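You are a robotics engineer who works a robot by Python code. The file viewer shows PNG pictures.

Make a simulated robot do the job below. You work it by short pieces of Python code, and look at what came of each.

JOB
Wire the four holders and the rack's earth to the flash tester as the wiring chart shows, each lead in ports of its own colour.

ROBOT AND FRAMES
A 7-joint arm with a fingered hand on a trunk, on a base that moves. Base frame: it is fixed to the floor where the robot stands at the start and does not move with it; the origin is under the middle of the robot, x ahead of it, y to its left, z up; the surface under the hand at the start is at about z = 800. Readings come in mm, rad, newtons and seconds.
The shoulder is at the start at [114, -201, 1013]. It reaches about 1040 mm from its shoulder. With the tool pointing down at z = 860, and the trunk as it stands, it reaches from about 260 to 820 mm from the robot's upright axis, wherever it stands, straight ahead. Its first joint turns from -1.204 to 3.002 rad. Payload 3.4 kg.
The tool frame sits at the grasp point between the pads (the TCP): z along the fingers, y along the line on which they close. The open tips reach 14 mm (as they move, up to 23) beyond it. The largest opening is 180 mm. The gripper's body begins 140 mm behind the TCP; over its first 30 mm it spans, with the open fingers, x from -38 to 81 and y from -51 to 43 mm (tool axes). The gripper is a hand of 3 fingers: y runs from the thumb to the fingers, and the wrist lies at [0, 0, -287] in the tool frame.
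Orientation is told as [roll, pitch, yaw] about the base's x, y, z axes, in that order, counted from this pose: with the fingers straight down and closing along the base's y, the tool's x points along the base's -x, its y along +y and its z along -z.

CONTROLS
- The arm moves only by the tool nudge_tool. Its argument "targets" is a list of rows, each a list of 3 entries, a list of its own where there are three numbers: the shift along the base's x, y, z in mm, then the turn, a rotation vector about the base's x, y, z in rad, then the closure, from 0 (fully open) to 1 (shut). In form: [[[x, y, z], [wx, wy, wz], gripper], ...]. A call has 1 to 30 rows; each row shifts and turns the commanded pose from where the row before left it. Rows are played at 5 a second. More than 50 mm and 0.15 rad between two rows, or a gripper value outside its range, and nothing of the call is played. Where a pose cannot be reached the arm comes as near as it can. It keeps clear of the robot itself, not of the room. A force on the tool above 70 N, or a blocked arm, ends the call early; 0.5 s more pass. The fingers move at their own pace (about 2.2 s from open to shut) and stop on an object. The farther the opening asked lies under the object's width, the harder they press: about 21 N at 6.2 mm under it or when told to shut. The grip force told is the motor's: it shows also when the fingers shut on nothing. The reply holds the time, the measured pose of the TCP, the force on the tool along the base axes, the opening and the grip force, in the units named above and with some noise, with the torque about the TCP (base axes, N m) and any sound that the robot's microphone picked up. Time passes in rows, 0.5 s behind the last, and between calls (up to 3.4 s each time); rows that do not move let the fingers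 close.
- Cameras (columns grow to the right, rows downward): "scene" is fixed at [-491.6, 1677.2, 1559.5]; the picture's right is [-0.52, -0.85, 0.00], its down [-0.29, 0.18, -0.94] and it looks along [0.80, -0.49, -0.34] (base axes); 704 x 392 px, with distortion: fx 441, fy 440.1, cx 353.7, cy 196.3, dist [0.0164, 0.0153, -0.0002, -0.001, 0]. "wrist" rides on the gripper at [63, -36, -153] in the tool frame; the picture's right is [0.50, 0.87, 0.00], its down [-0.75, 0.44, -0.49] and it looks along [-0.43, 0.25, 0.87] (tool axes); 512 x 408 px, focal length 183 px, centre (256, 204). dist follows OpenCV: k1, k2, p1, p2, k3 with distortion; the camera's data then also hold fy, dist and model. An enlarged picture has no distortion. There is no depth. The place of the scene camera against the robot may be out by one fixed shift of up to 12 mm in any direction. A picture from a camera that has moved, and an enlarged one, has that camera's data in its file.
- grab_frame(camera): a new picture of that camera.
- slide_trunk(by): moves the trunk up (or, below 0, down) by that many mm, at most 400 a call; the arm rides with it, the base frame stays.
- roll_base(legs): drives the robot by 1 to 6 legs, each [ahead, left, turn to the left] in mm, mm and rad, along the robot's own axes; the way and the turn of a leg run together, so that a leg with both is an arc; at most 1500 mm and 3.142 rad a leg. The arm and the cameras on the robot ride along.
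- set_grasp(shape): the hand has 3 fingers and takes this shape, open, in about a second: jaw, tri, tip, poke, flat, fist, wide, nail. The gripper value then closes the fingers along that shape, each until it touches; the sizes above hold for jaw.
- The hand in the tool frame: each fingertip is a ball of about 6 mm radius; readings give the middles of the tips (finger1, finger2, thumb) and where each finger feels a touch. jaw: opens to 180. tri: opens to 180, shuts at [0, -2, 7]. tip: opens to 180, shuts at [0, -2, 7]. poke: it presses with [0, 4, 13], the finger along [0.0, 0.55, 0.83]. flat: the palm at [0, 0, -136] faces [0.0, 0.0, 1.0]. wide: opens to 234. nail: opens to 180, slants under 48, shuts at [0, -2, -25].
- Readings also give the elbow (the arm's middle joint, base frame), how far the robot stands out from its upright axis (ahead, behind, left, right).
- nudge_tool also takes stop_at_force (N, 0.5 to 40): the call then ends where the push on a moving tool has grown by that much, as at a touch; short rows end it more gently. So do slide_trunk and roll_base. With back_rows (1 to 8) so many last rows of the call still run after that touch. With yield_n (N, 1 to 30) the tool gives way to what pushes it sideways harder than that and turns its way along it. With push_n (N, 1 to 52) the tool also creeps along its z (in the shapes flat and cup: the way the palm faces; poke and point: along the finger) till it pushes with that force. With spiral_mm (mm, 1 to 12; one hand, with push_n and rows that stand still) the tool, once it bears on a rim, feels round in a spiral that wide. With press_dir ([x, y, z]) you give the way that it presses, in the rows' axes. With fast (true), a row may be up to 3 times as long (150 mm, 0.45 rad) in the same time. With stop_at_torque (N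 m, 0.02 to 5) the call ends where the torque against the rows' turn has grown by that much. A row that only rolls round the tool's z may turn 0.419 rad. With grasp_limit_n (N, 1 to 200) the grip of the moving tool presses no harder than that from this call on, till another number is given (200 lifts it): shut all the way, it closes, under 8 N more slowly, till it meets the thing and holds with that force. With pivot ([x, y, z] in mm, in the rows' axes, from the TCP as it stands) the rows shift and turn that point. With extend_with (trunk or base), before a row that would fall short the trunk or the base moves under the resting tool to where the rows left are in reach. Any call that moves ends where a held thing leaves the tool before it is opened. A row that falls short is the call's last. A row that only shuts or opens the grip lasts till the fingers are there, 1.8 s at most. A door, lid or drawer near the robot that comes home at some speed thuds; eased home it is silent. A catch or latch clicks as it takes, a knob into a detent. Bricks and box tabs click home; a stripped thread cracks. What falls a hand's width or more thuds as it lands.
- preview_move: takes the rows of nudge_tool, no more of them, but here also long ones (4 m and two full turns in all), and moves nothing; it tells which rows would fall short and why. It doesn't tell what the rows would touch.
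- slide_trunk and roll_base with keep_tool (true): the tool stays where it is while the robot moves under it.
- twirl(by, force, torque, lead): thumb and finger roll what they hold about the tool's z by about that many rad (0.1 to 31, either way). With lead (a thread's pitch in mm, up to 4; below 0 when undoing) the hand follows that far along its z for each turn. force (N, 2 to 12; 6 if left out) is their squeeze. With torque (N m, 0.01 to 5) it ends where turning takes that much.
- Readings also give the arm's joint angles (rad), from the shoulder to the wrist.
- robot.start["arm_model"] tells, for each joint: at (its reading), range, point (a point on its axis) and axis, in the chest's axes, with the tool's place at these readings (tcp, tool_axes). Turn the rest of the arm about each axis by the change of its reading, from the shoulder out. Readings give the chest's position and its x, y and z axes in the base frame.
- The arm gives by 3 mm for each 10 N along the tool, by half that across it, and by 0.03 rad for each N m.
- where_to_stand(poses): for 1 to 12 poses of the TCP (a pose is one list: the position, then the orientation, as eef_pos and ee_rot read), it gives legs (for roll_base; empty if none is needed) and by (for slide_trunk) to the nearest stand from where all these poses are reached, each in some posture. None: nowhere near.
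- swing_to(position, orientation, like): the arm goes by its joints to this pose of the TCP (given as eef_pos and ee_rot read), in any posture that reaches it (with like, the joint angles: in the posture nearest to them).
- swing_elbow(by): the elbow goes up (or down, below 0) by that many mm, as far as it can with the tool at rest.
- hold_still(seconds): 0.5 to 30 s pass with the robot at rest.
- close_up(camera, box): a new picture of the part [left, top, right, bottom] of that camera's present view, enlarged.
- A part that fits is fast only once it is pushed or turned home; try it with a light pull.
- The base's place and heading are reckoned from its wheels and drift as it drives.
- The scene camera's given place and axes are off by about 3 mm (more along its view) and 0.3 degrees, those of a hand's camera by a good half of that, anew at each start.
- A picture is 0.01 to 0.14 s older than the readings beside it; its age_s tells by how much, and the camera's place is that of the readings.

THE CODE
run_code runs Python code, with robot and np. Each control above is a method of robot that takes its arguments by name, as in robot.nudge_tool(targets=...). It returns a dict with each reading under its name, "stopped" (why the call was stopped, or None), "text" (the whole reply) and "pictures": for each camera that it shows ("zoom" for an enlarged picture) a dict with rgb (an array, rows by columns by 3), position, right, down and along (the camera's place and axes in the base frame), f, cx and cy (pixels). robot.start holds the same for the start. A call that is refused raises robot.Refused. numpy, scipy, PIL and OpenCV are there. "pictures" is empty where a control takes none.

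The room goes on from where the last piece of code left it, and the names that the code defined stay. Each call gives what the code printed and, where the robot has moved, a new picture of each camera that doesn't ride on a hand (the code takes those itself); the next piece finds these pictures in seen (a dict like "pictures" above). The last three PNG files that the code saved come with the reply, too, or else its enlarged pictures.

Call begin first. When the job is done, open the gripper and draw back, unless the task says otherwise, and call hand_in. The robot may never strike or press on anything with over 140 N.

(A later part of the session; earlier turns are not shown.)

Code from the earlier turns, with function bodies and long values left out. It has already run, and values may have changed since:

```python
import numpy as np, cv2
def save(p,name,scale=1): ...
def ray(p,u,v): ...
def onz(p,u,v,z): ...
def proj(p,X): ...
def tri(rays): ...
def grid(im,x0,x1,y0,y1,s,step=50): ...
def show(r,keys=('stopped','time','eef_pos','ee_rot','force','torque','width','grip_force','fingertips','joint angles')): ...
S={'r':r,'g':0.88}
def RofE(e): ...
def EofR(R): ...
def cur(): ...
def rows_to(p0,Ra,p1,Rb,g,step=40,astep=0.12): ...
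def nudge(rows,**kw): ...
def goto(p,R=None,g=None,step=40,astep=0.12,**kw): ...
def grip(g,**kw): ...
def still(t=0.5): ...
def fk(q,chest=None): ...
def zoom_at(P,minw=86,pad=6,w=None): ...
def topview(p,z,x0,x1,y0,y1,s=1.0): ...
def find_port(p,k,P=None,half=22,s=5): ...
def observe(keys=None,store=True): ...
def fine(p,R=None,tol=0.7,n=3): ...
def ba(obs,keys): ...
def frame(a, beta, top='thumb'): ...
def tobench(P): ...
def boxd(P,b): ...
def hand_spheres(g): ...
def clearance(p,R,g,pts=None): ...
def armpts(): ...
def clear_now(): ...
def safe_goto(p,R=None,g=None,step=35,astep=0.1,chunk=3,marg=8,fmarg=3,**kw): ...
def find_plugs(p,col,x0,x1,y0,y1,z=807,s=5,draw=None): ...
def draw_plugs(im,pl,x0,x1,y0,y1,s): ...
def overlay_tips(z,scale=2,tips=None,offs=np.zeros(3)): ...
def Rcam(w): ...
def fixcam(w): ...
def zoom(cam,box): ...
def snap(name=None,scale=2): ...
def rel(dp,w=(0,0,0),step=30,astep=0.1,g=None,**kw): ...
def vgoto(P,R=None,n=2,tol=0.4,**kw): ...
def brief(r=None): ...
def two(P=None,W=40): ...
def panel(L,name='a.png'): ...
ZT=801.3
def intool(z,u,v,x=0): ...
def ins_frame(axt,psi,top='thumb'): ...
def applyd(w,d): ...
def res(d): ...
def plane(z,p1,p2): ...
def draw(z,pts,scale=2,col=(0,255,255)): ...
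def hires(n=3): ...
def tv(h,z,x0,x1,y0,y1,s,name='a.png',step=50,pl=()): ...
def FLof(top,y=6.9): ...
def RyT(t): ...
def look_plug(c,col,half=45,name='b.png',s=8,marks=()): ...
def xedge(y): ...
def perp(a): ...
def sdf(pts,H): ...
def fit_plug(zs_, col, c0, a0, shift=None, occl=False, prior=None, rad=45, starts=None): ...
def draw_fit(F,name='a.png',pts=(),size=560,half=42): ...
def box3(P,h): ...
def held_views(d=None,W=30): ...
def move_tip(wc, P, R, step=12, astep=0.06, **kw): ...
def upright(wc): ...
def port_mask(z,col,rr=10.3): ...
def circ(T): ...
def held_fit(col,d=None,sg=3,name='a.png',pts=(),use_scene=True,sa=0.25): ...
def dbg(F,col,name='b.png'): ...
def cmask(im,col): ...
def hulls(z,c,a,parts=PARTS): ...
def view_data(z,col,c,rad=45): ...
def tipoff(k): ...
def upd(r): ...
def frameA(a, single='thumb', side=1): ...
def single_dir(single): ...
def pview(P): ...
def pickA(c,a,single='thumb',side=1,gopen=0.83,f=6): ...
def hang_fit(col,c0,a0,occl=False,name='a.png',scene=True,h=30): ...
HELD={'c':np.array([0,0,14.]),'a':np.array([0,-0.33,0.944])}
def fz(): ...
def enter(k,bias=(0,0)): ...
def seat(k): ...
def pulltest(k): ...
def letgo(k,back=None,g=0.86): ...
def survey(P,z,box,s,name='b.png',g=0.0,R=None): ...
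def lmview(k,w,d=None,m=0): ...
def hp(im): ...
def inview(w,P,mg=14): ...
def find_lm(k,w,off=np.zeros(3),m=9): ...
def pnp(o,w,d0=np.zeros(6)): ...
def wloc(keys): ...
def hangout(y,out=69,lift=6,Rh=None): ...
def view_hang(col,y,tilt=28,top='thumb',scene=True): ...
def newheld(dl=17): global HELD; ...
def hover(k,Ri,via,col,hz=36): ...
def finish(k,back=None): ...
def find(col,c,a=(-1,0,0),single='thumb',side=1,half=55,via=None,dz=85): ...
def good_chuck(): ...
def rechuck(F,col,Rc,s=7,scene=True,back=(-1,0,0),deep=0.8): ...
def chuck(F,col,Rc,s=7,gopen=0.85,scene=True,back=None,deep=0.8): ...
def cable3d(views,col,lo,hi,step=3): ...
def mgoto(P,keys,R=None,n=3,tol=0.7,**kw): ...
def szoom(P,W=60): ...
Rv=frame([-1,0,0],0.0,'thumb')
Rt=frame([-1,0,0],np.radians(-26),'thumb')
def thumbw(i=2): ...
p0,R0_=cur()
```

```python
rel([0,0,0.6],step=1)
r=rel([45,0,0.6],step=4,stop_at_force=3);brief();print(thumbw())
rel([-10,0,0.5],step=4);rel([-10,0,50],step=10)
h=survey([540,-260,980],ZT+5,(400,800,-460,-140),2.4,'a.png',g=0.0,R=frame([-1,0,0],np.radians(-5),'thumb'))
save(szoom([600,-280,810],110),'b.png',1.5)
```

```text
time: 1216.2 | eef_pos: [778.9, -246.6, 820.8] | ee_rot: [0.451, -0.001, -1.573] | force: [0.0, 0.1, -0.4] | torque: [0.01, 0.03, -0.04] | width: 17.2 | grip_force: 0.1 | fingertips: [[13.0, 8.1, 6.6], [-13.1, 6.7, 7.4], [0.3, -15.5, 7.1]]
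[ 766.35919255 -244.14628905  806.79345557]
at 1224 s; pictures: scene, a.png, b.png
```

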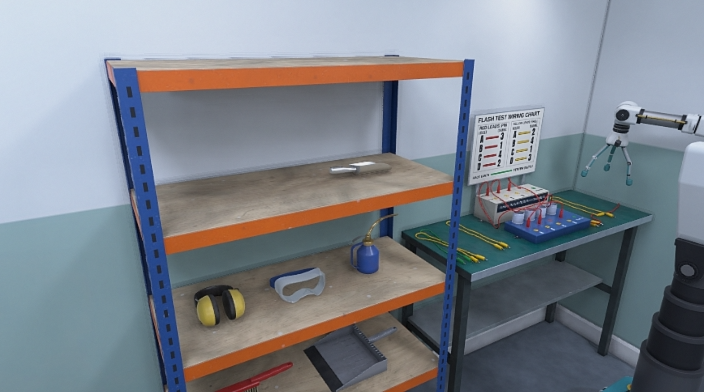

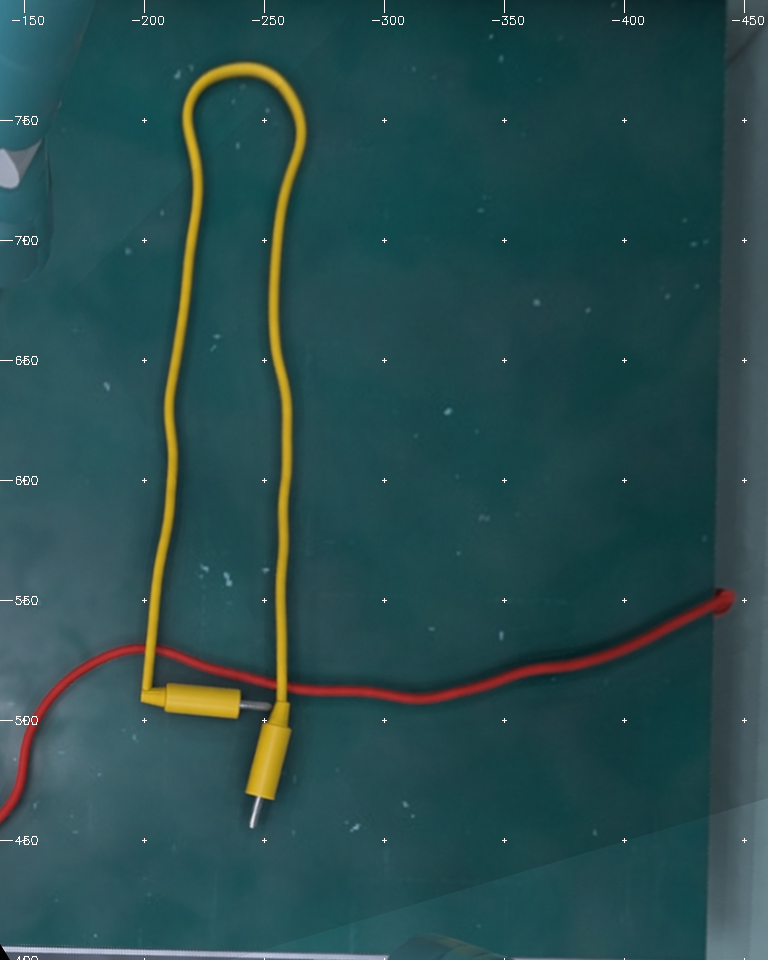

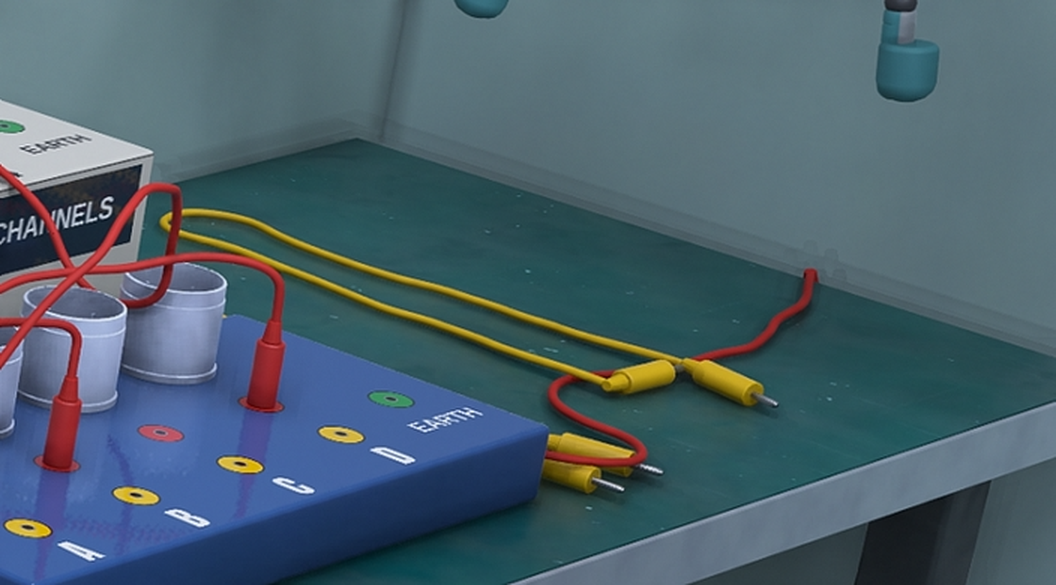

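```python
pl=find('Y',[483,-251],a=(-0.97,0.2,0),single='thumb',side=1)
c,a=pl[0];print(c,a)
```

```text
{'finger': (86.3, 'table'), 'palm': (168.4, 'rwall'), 'wrist': (148.9, 'rwall'), 'camera': (168.2, 'rwall'), 'forearm': (84.1, 'rwall'), 'upperarm': (91.1, 'rwall')} [1.433, 1.265, -1.513, 1.693, 1.496, -1.468, -0.939]
[([484.7, -254.0, 807.3], [-0.971, 0.241, 0.0]), ([509.2, -225.8, 807.3], [-0.098, -0.995, 0.0])]
[ 484.69810216 -253.99438104  807.3       ] [-0.97057911  0.24078244  0.        ]
at 1230 s; pictures: scene, a.png
```

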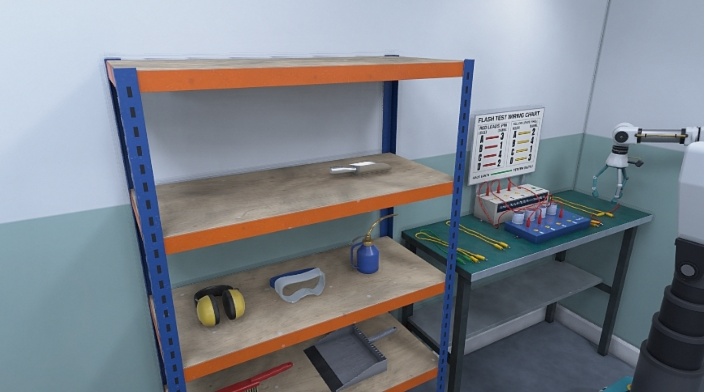

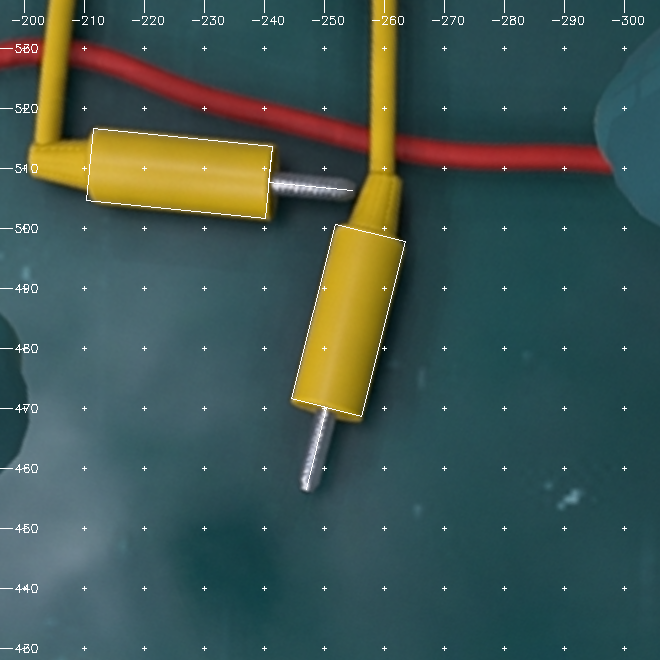

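```python
Ra=frameA(a,'f1',-1)
r=safe_goto(c+[0,0,70],Ra,g=0.7)
Ra=pickA(c,a,'f1',-1)
r=upd(robot.nudge_tool(targets=[[[0,0,0],[0,0,0],1.0]]*4,grasp_limit_n=6));brief()
L=[two()]
if S['r']['width']>9:
    r=rel([0,-4,9],step=3)
    r=rel([10,-60,0],step=7)
    if not r['stopped']: r=rel([95,-20,0],step=7)
    brief();print(clear_now());L.append(two())
panel(L,'a.png');save(szoom([600,-280,810],110),'b.png',1.5)
```

```text
plan {'finger': (10.5, 'table'), 'palm': (127.8, 'table'), 'wrist': (136.4, 'rwall'), 'camera': (148.8, 'table')}
aim [ 0.1  0.6 17.3]
STOP: stopped in row 11: the force on the tool changed by as much as was ask
down [ 0.7 -1.1  0.6]
time: 1244.2 | eef_pos: [484.9, -258.0, 815.5] | ee_rot: [0.002, 0.004, -1.287] | force: [-0.4, 0.8, 0.1] | mean force: [-0.23, -0.09, 0.74] | torque: [0.01, 0.0, 0.01] | width: 6.2 | grip_force: 5.3 | fingertips: [[13.6, 10.7, 7.2], [-6.7, 2.4, 5.6], [-0.1, -5.5, 7.8]] | touch: [[11.7, 6.7, 9.1], [-3.2, 3.0, 6.3], [1.8, -2.8, 8.0]]
time: 1245.1 | eef_pos: [484.9, -258.2, 815.3] | ee_rot: [0.002, 0.004, -1.287] | force: [-0.1, 0.2, 0.1] | mean force: [0.01, 0.07, 0.51] | torque: [0.0, 0.04, 0.0] | width: 6.7 | grip_force: 3.8 | fingertips: [[14.2, 9.5, 8.2], [-6.2, 2.7, 6.2], [-0.1, -5.5, 7.8]] | touch: [[9.6, 6.7, 7.1], [-2.3, 0.4, 7.9], [1.5, -4.0, 7.0]]
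at 1245 s; pictures: scene, a.png, b.png
```

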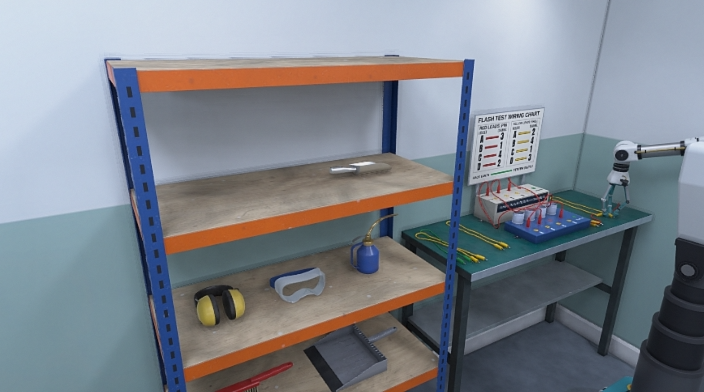

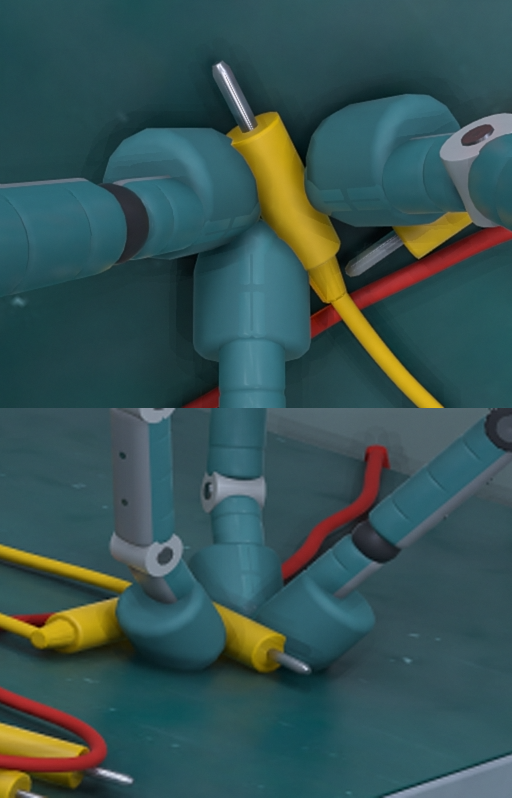

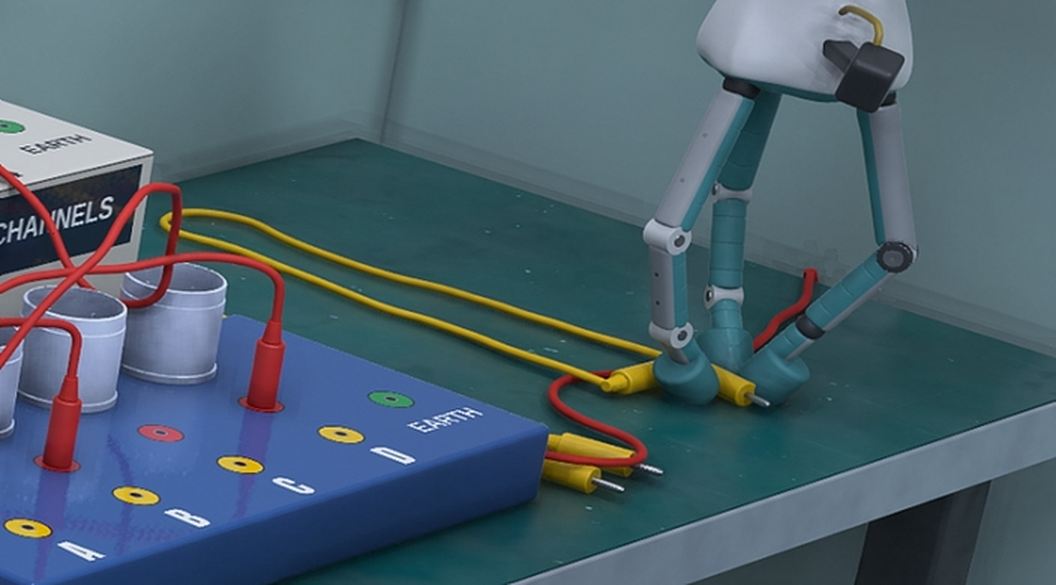

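```python
r=rel([0,-4,9],step=3)
r=rel([10,-60,0],step=7)
if not r['stopped']: r=rel([95,-20,0],step=7)
brief();print(clear_now())
panel([two()],'a.png');save(szoom([600,-280,810],110),'b.png',1.5)
```

```text
time: 1252.5 | eef_pos: [589.7, -341.9, 823.8] | ee_rot: [0.008, -0.006, -1.289] | force: [0.6, 0.0, -0.4] | torque: [-0.01, 0.03, 0.0] | width: 6.6 | grip_force: 4.1 | fingertips: [[13.4, 9.2, 7.8], [-6.1, 1.3, 5.5], [-0.1, -5.5, 7.8]] | touch: [[9.8, 7.2, 7.7], [-1.8, 2.3, 6.4], [2.3, -3.3, 6.6]]
{'finger': (17.7, 'table'), 'palm': (74.5, 'rwall'), 'wrist': (54.9, 'rwall'), 'camera': (153.6, 'rwall'), 'forearm': (65.1, 'rwall'), 'upperarm': (164.5, 'rwall')}
at 1253 s; pictures: scene, a.png, b.png
```

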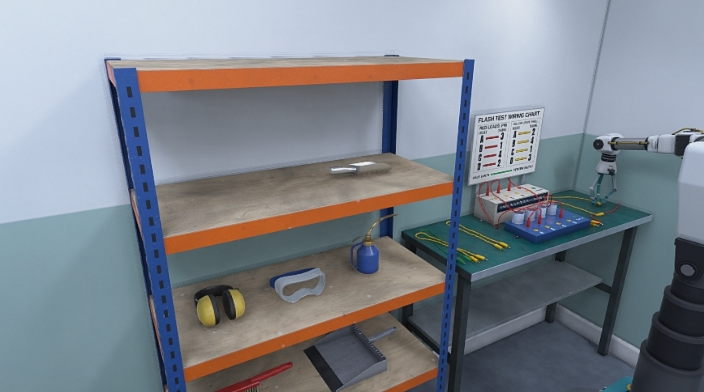

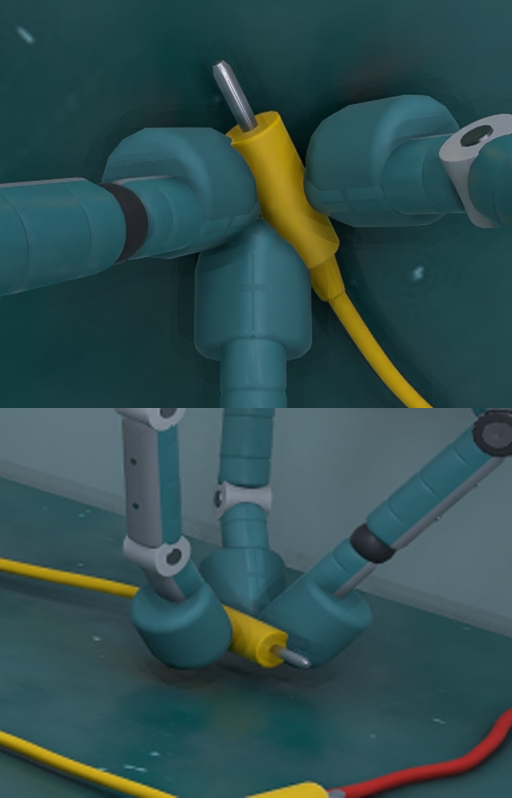

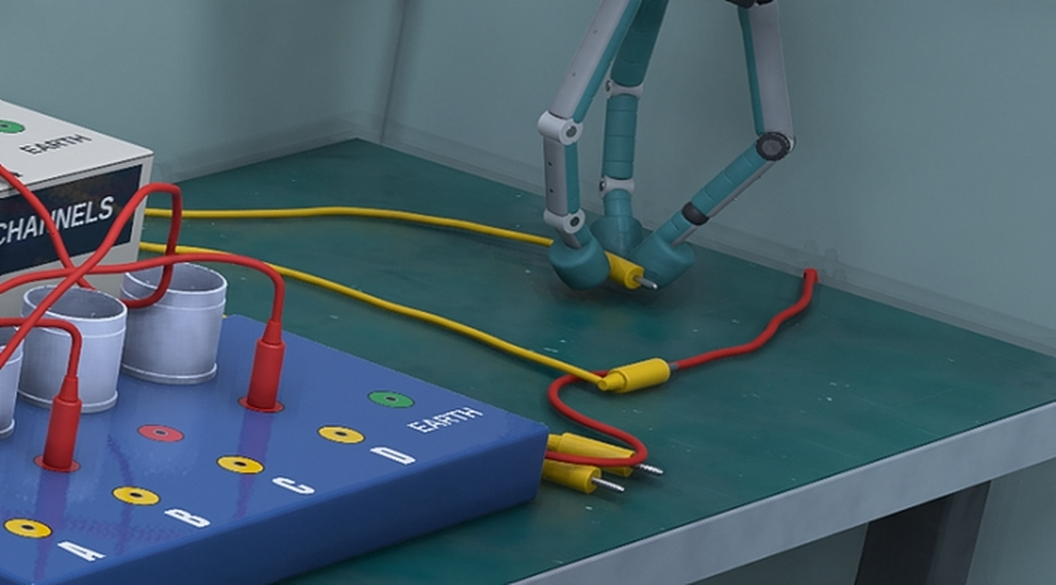

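```python
r=rel([-15,5,0],step=5)
r=rel([0,0,-11],step=1.5,stop_at_force=1.5);rel([0,0,0.7],step=1)
grip(0.83);still(0.3);rel([0,0,60],step=12);still(0.5)
h=survey([540,-260,980],ZT+5,(400,840,-460,-100),2.2,'b.png',g=0.0,R=frame([-1,0,0],np.radians(-5),'thumb'))
pl=find('Y',[508,-224],a=(-0.1,-1,0),single='thumb',side=-1)
```

```text
STOP: stopped in row 8: the force on the tool changed by as much as was aske
Traceback (most recent call last):
  File "code132", line 4, in <module>
    grip(0.83);still(0.3);rel([0,0,60],step=12);still(0.5)
               ~~~~~^^^^^
  File "code6", line 30, in still
    def still(t=0.5): return upd(robot.hold_still(seconds=t))
                                 ~~~~~~~~~~~~~~~~^^^^^^^^^^^
Refused: 0.3 is not a number from 0.5 to 30
at 1258 s; pictures: scene
```

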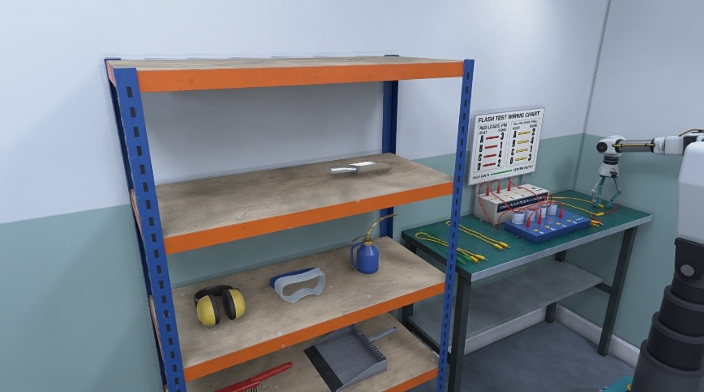

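```python
rel([0,0,60],step=12);still(0.5)
h=survey([540,-260,980],ZT+5,(400,840,-460,-100),2.2,'b.png',g=0.0,R=frame([-1,0,0],np.radians(-5),'thumb'))
pl=find('Y',[508,-224],a=(-0.1,-1,0),single='thumb',side=-1)
```

```text
{'finger': (88.1, 'table'), 'palm': (175.3, 'rwall'), 'wrist': (155.0, 'rwall'), 'camera': (210.7, 'rack'), 'forearm': (91.9, 'rwall'), 'upperarm': (98.9, 'rwall')} [1.384, 1.216, -1.449, 1.644, 1.484, -1.492, 0.525]
[([511.5, -225.5, 807.3], [-0.077, -0.997, 0.0])]
at 1264 s; pictures: scene, b.png, a.png
```

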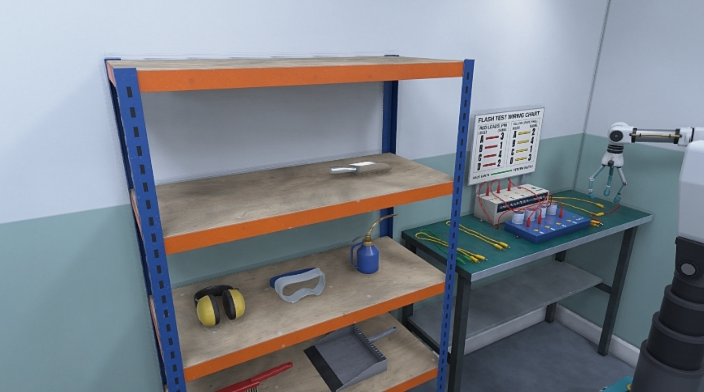

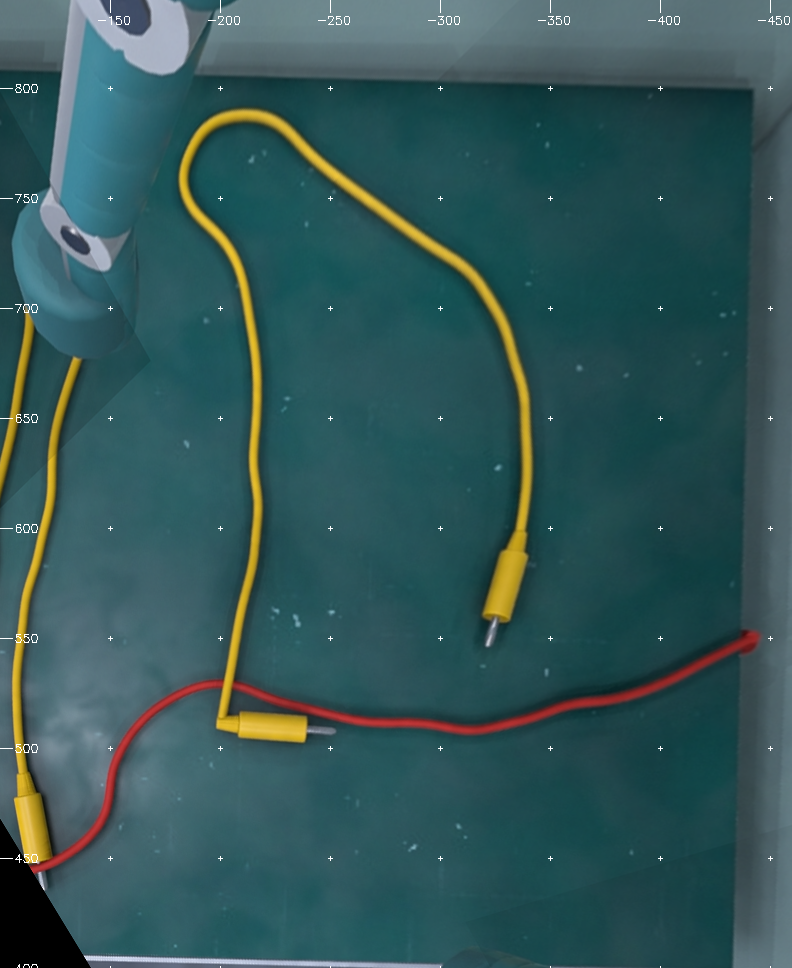

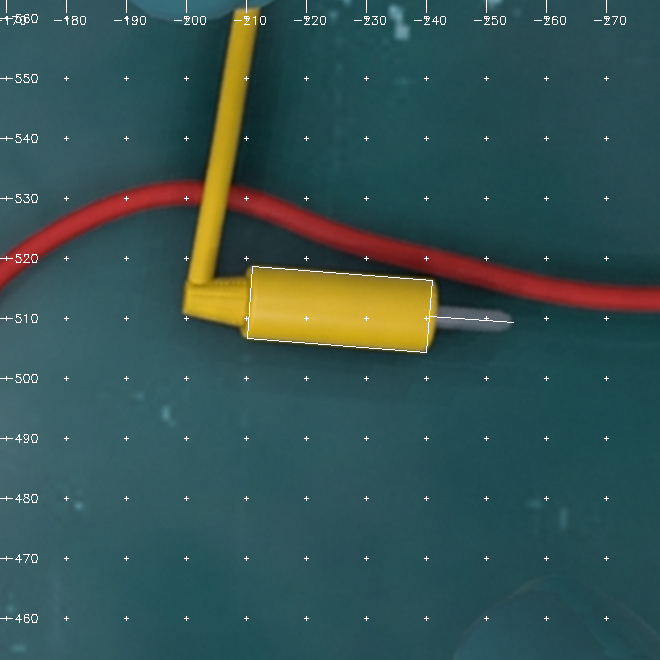

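```python
c,a=pl[0];Ra=frameA(a,'f2',1)
G=single_dir('f2')*3.0+[0,0,8.5];Pg=c-Ra@G
r=safe_goto(c+[0,0,70],Ra,g=0.81)
w=vgoto(Pg+[0,0,16],Ra,n=3,tol=0.6,step=20,stop_at_force=4)
r=rel([0,0,-11.5],step=2,stop_at_force=1.5);print((snap()['tcp']-Pg).round(1))
r=rel([-32,2,0],step=2.5,stop_at_force=2);still(0.5)
rel([6,0,0],step=3);rel([0,0,45],step=12);grip(0.55);still(0.6)
pl=look_plug(c+[-25,0,0],'Y',half=55,s=6,name='a.png');print(pl)
```

```text
[-0.  -0.4  4.8]
[(array([ 493.69704138, -219.00662914,  807.3       ]), array([-0.61749036, -0.78657845,  0.        ]))]
at 1281 s; pictures: scene, a.png
```

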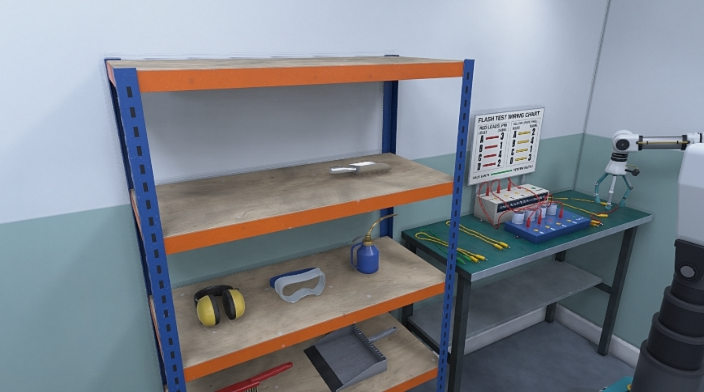

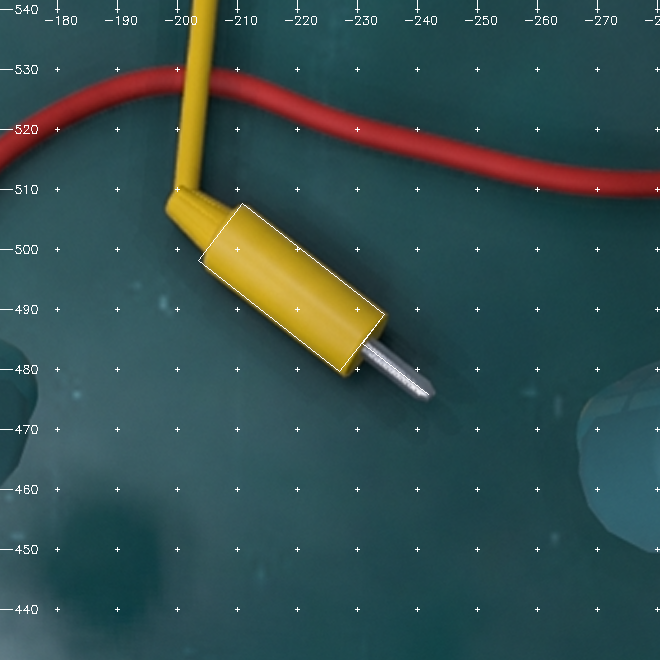

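```python
def pinched():
    r=upd(robot.nudge_tool(targets=[[[0,0,0],[0,0,0],1.0]]*4,grasp_limit_n=6))
    T=np.array(r['fingertips'])[:,:2];m=np.linalg.norm(T,axis=1).max();print('pinch reach',m.round(1));return m>13
c,a=pl[0];Ra=frameA(a,'f2',1)
r=safe_goto(c+[0,0,60],Ra,g=0.7)
Ra=pickA(c,a,'f2',1)
L=[two()]
if pinched():
    yh=-220;ok=hangout(yh,Rh=frameA([-1,0,0],'f2',1))
panel(L,'a.png');save(szoom([520,-260,800],110),'b.png',1.5)
```

```text
plan {'finger': (10.5, 'table'), 'palm': (127.8, 'table'), 'wrist': (176.3, 'rwall'), 'camera': (146.8, 'rack')}
aim [ 0.8 -1.1 17.4]
STOP: stopped in row 12: the force on the tool changed by as much as was ask
down [ 0.5 -0.4 -1. ]
time: 1292.5 | eef_pos: [490.9, -219.0, 814.4] | ee_rot: [0.0, -0.001, -1.186] | force: [0.4, -0.4, 0.6] | mean force: [-0.1, -0.11, -0.01] | torque: [0.02, -0.01, -0.01] | width: 12.0 | grip_force: 6.3 | fingertips: [[6.0, 1.8, 6.2], [-14.4, 8.6, 6.8], [0.2, -8.9, 5.5]] | touch: [[1.7, 2.8, 7.5], [-9.8, 6.1, 8.6], [-3.4, -6.7, 6.7]]
pinch reach 15.7
time: 1300.6 | eef_pos: [356.1, -219.4, 824.1] | ee_rot: [0.005, 0.003, -2.093] | force: [-0.3, 0.3, 0.3] | torque: [0.01, -0.03, -0.01] | width: 11.5 | grip_force: 6.0 | fingertips: [[5.3, -0.1, 6.1], [-13.4, 8.1, 7.7], [0.6, -7.7, 6.6]] | touch: [[1.6, 1.4, 7.3], [-10.1, 5.2, 8.4], [-1.2, -5.4, 6.6]]
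at 1307 s; pictures: scene, a.png, b.png
```

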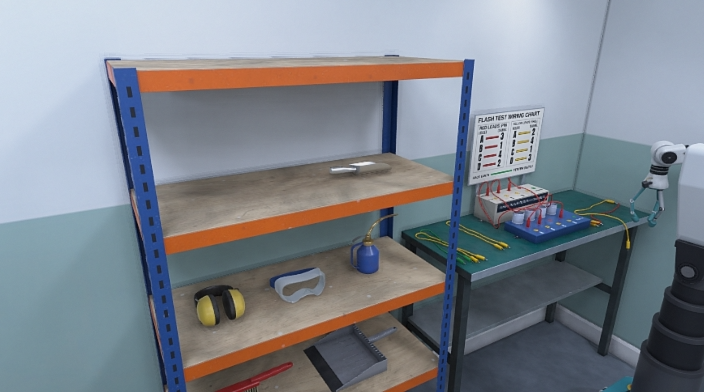

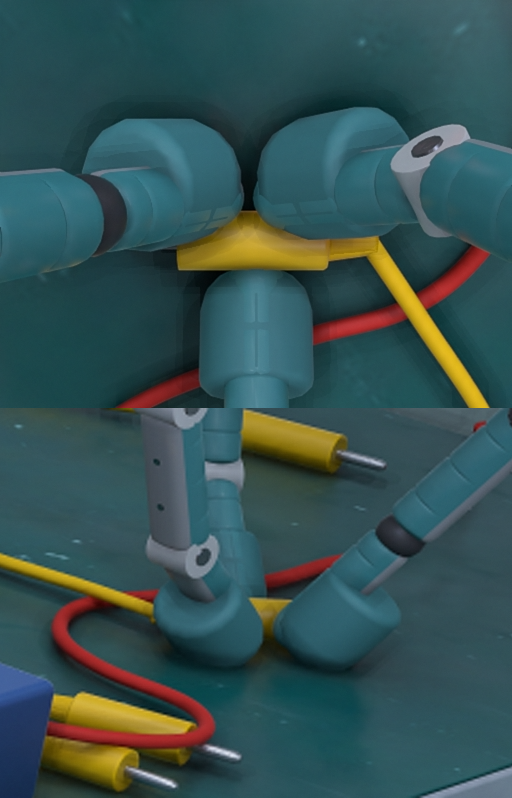

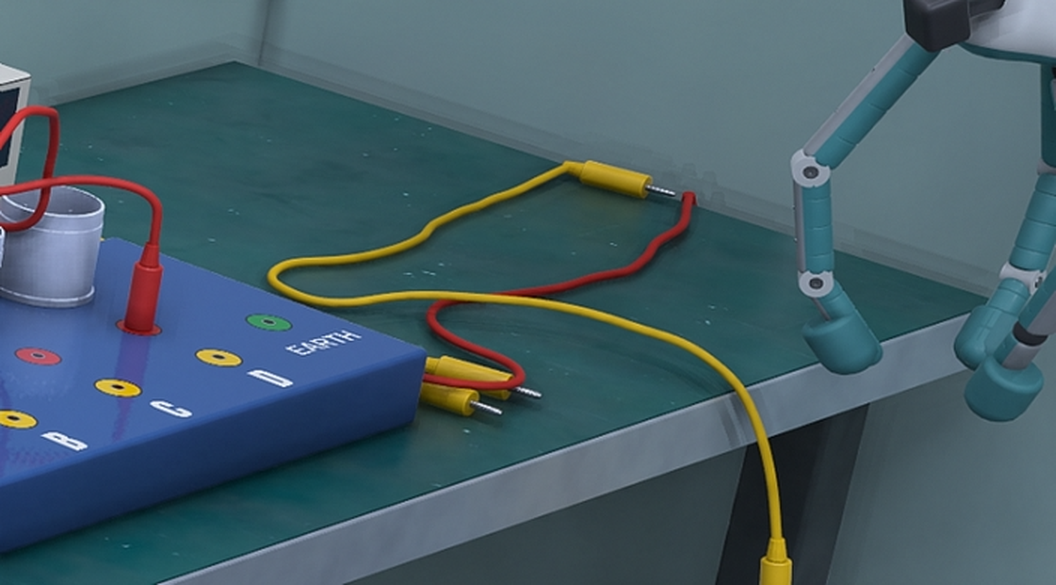

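```python
def view_hang2(col,P,tilt=25,h=36):
    Rc=frame([-1,0,0],np.radians(-tilt),'thumb');P=np.array(P,float)
    T=P-Rc[:,2]*75+[-14,0,0];T[2]=max(T[2],770)
    r=safe_goto(T,Rc,g=0.6)
    if r is None: return None
    still(1.0);print(clear_now(),S['r']['joint angles'])
    return hang_fit(col,P,[-0.15,0,-1],h=h)
F=view_hang2('Y',[372,-220,712])
```

```text
{'finger': (47.2, 'table'), 'palm': (141.6, 'table'), 'wrist': (167.2, 'rwall'), 'camera': (183.3, 'table'), 'forearm': (56.1, 'rwall'), 'upperarm': (63.1, 'rwall')} [0.948, 1.82, -1.791, 2.3, 0.497, -0.562, 1.082]
hang [ 368.3 -219.   714.2] [-0.151 -0.031 -0.988] [ 1.3 -3.6 -0.1] [(193, 263), (327, 415)]
at 1314 s; pictures: scene, a.png
```

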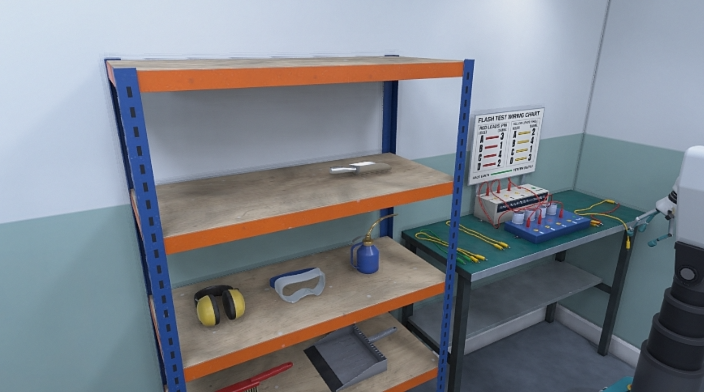

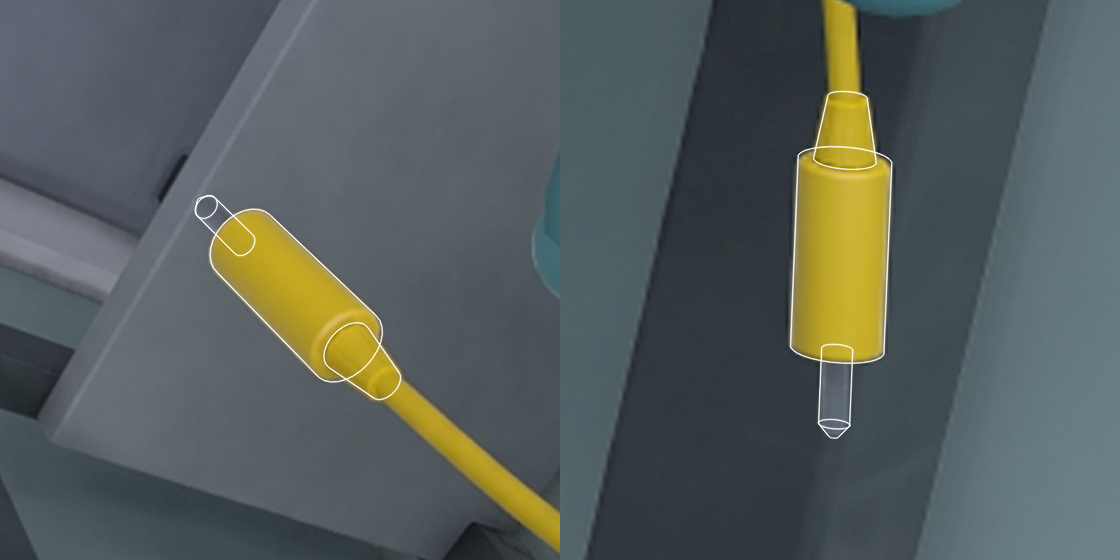

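```python
Rc=frame([-1,0,0],np.radians(-23),'thumb')
F=chuck(F,'Y',Rc);print(clear_now(),S['r']['joint angles'])
save(szoom([520,-260,800],110),'b.png',1.5)
```

```text
plan {'finger': (11.8, 'table'), 'palm': (73.5, 'table'), 'wrist': (168.0, 'table'), 'camera': (119.8, 'table')}
hang [ 369.3 -221.4  713.5] [-0.159 -0.028 -0.987] [ 1.1 -3.4 -0.1] [(227, 331), (118, 168)]
hang [ 369.1 -219.4  714.3] [-0.146 -0.034 -0.989] [ 1.9 -3.2 -0.1] [(210, 319), (315, 412)]
at [-0.6  1.6 -0.1]
time: 1329.6 | eef_pos: [368.7, -219.9, 727.6] | ee_rot: [0.4, 0.003, -1.564] | force: [-0.4, 0.1, 0.6] | mean force: [-0.23, -0.11, -0.13] | torque: [-0.04, -0.01, -0.01] | width: 10.9 | grip_force: 14.1 | fingertips: [[8.4, 4.1, 6.1], [-9.7, 6.2, 7.4], [0.2, -8.5, 5.5]] | touch: [[5.2, 3.9, 5.8], [-7.7, 5.0, 6.9], [-1.3, -4.3, 6.7]]
chuck ok True [-1.1  1.3] 9.9
{'finger': (13.9, 'table'), 'palm': (71.8, 'table'), 'wrist': (166.3, 'rwall'), 'camera': (118.3, 'table'), 'forearm': (51.1, 'rwall'), 'upperarm': (58.1, 'rwall')} [0.927, 1.635, -1.763, 2.131, 0.555, -0.569, 1.066]
at 1330 s; pictures: scene, c.png, b.png
```

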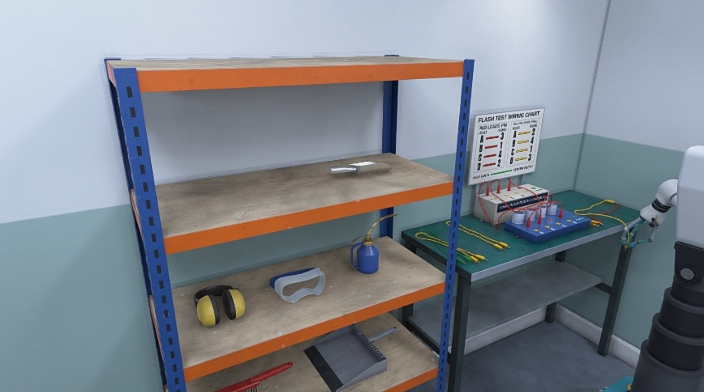

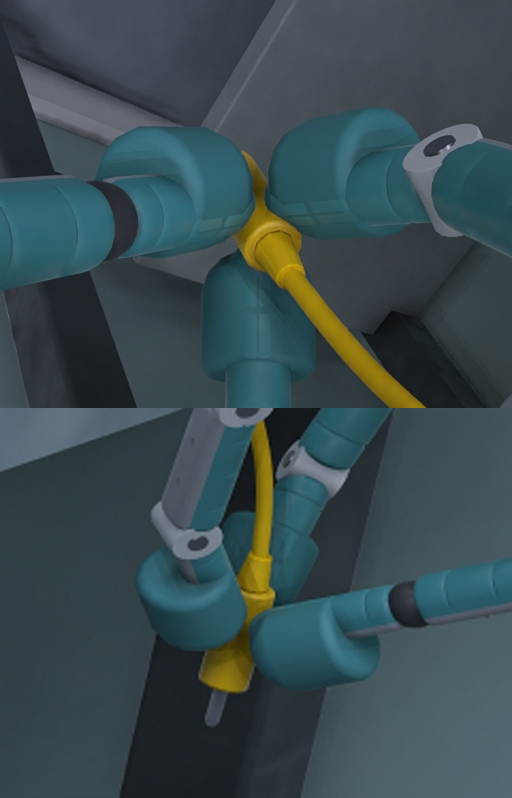

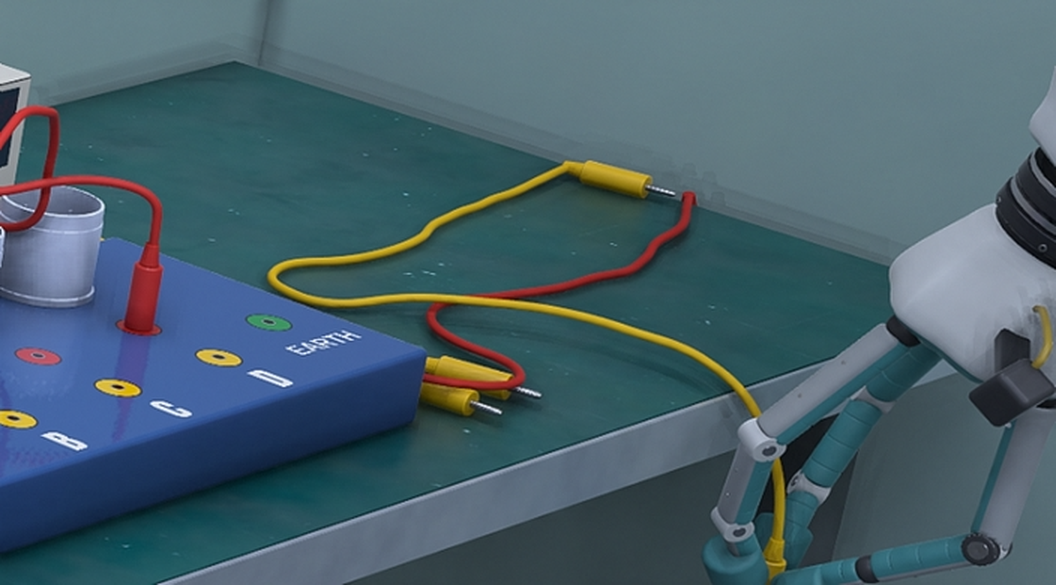

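```python
newheld();Ri=ins_frame(HELD['a'],0.0)
r=rel([-25,5,45],step=8,stop_at_force=3)
for P_ in [[320,-195,820],[345,-160,900],[450,-150,1080]]:
    r=safe_goto(P_,Ri,step=16)
    if r is None: break
brief();good_chuck();still(0.5)
save(szoom([540,-260,900],200),'b.png',1.5)
snap('a.png')
```

```text
time: 1351.0 | eef_pos: [448.9, -148.7, 1078.1] | ee_rot: [0.295, 0.003, -1.573] | force: [-0.2, 0.6, -0.2] | torque: [0.02, 0.02, -0.01] | width: 10.6 | grip_force: 13.8 | fingertips: [[8.5, 6.0, 6.5], [-10.0, 7.0, 5.5], [0.3, -7.8, 6.4]] | touch: [[4.6, 4.9, 5.6], [-7.1, 6.0, 6.4], [-1.5, -3.6, 7.4]]
chuck ok True [-1.   2.3] 10.2
at 1352 s; pictures: scene, b.png, a.png
```

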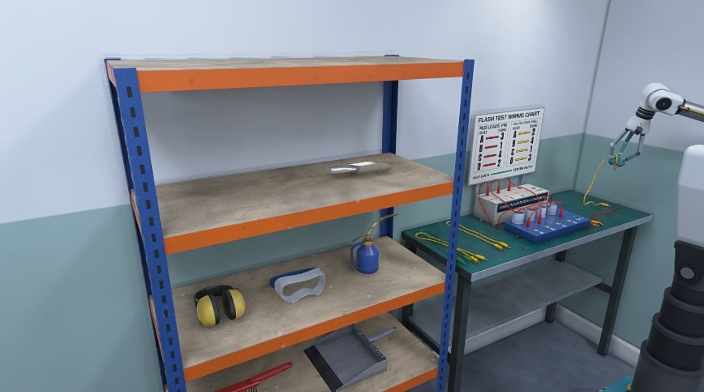

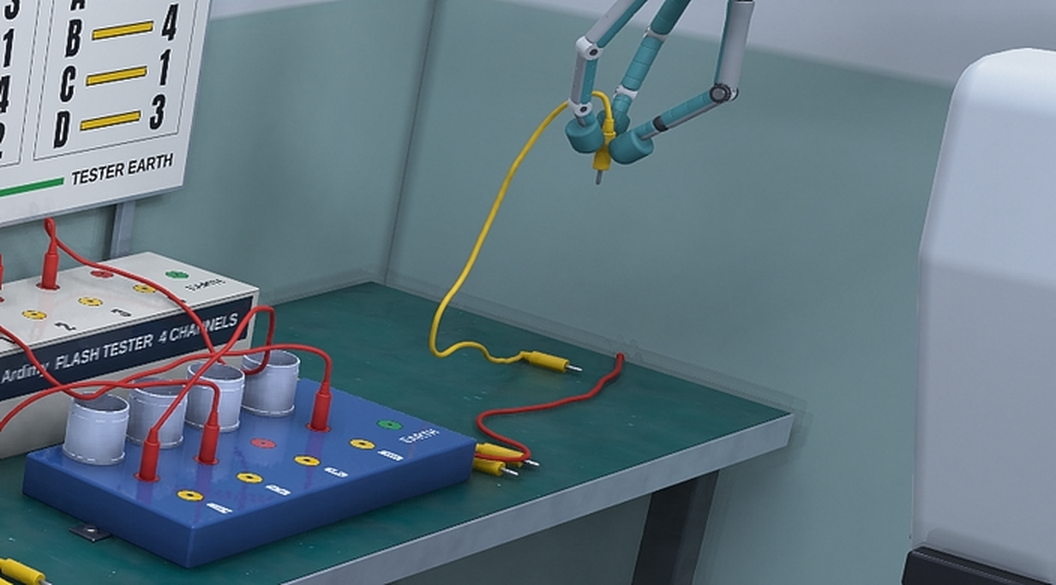

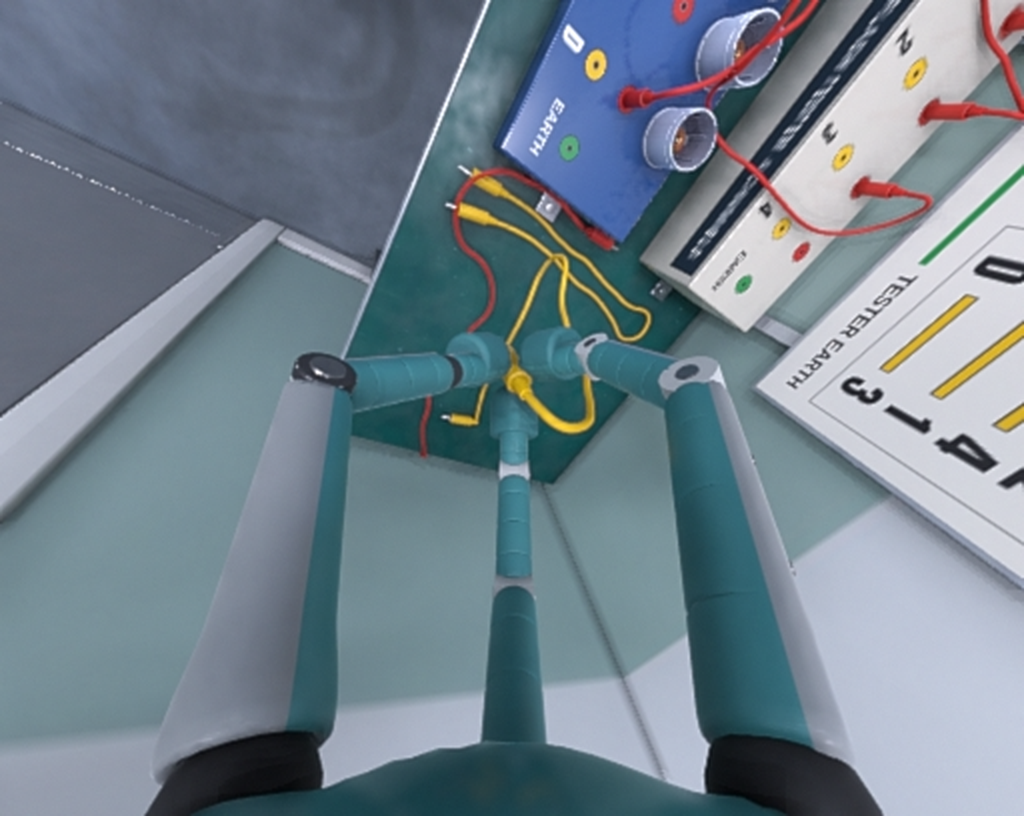

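```python
for P_,st in [([530,-200,1250],16),([530,-220,1372],10),([320,-135,1372],8)]:
    r=safe_goto(P_,Ri,step=st,chunk=8)
    if r is None: break
brief();good_chuck();still(1.5);print(clear_now(),S['r']['joint angles'])
zs=szoom([420,-130,1060],330);save(zs,'b.png',1.5)
w=snap('a.png')
```

```text
PREVIEW would fall short: row 2 (row 2: joint 1, 6 at its end (1 is at the shoulder); short by 46.0 mm and 0.0 rad; another posture of the arm reaches the last pose; with extend_with the robot looks for a place from which the rows are in reach)
fingertips at the last pose, as now bent (base frame): [[326.0, -127.0, 1368.0], [328.0, -145.0, 1369.0], [314.0, -135.0, 1365.0]]
time: 1362.5 | eef_pos: [531.8, -219.4, 1371.8] | ee_rot: [0.297, 0.0, -1.572] | force: [0.4, 0.1, -0.8] | torque: [0.04, -0.02, 0.01] | width: 10.9 | grip_force: 13.9 | fingertips: [[8.2, 5.1, 5.5], [-9.5, 6.7, 6.0], [-0.4, -8.0, 5.1]] | touch: [[3.3, 5.4, 6.3], [-7.0, 5.2, 6.2], [-0.9, -3.8, 7.2]]
chuck ok True [-1.   1.8] 9.8
{'finger': (188.7, 'rwall'), 'palm': (193.8, 'rwall'), 'wrist': (173.0, 'rwall'), 'camera': (287.0, 'rwall'), 'forearm': (143.7, 'rwall'), 'upperarm': (150.7, 'rwall')} [2.402, 0.956, -1.628, 1.295, 1.752, -1.981, 0.361]
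at 1365 s; pictures: scene, b.png, a.png
```

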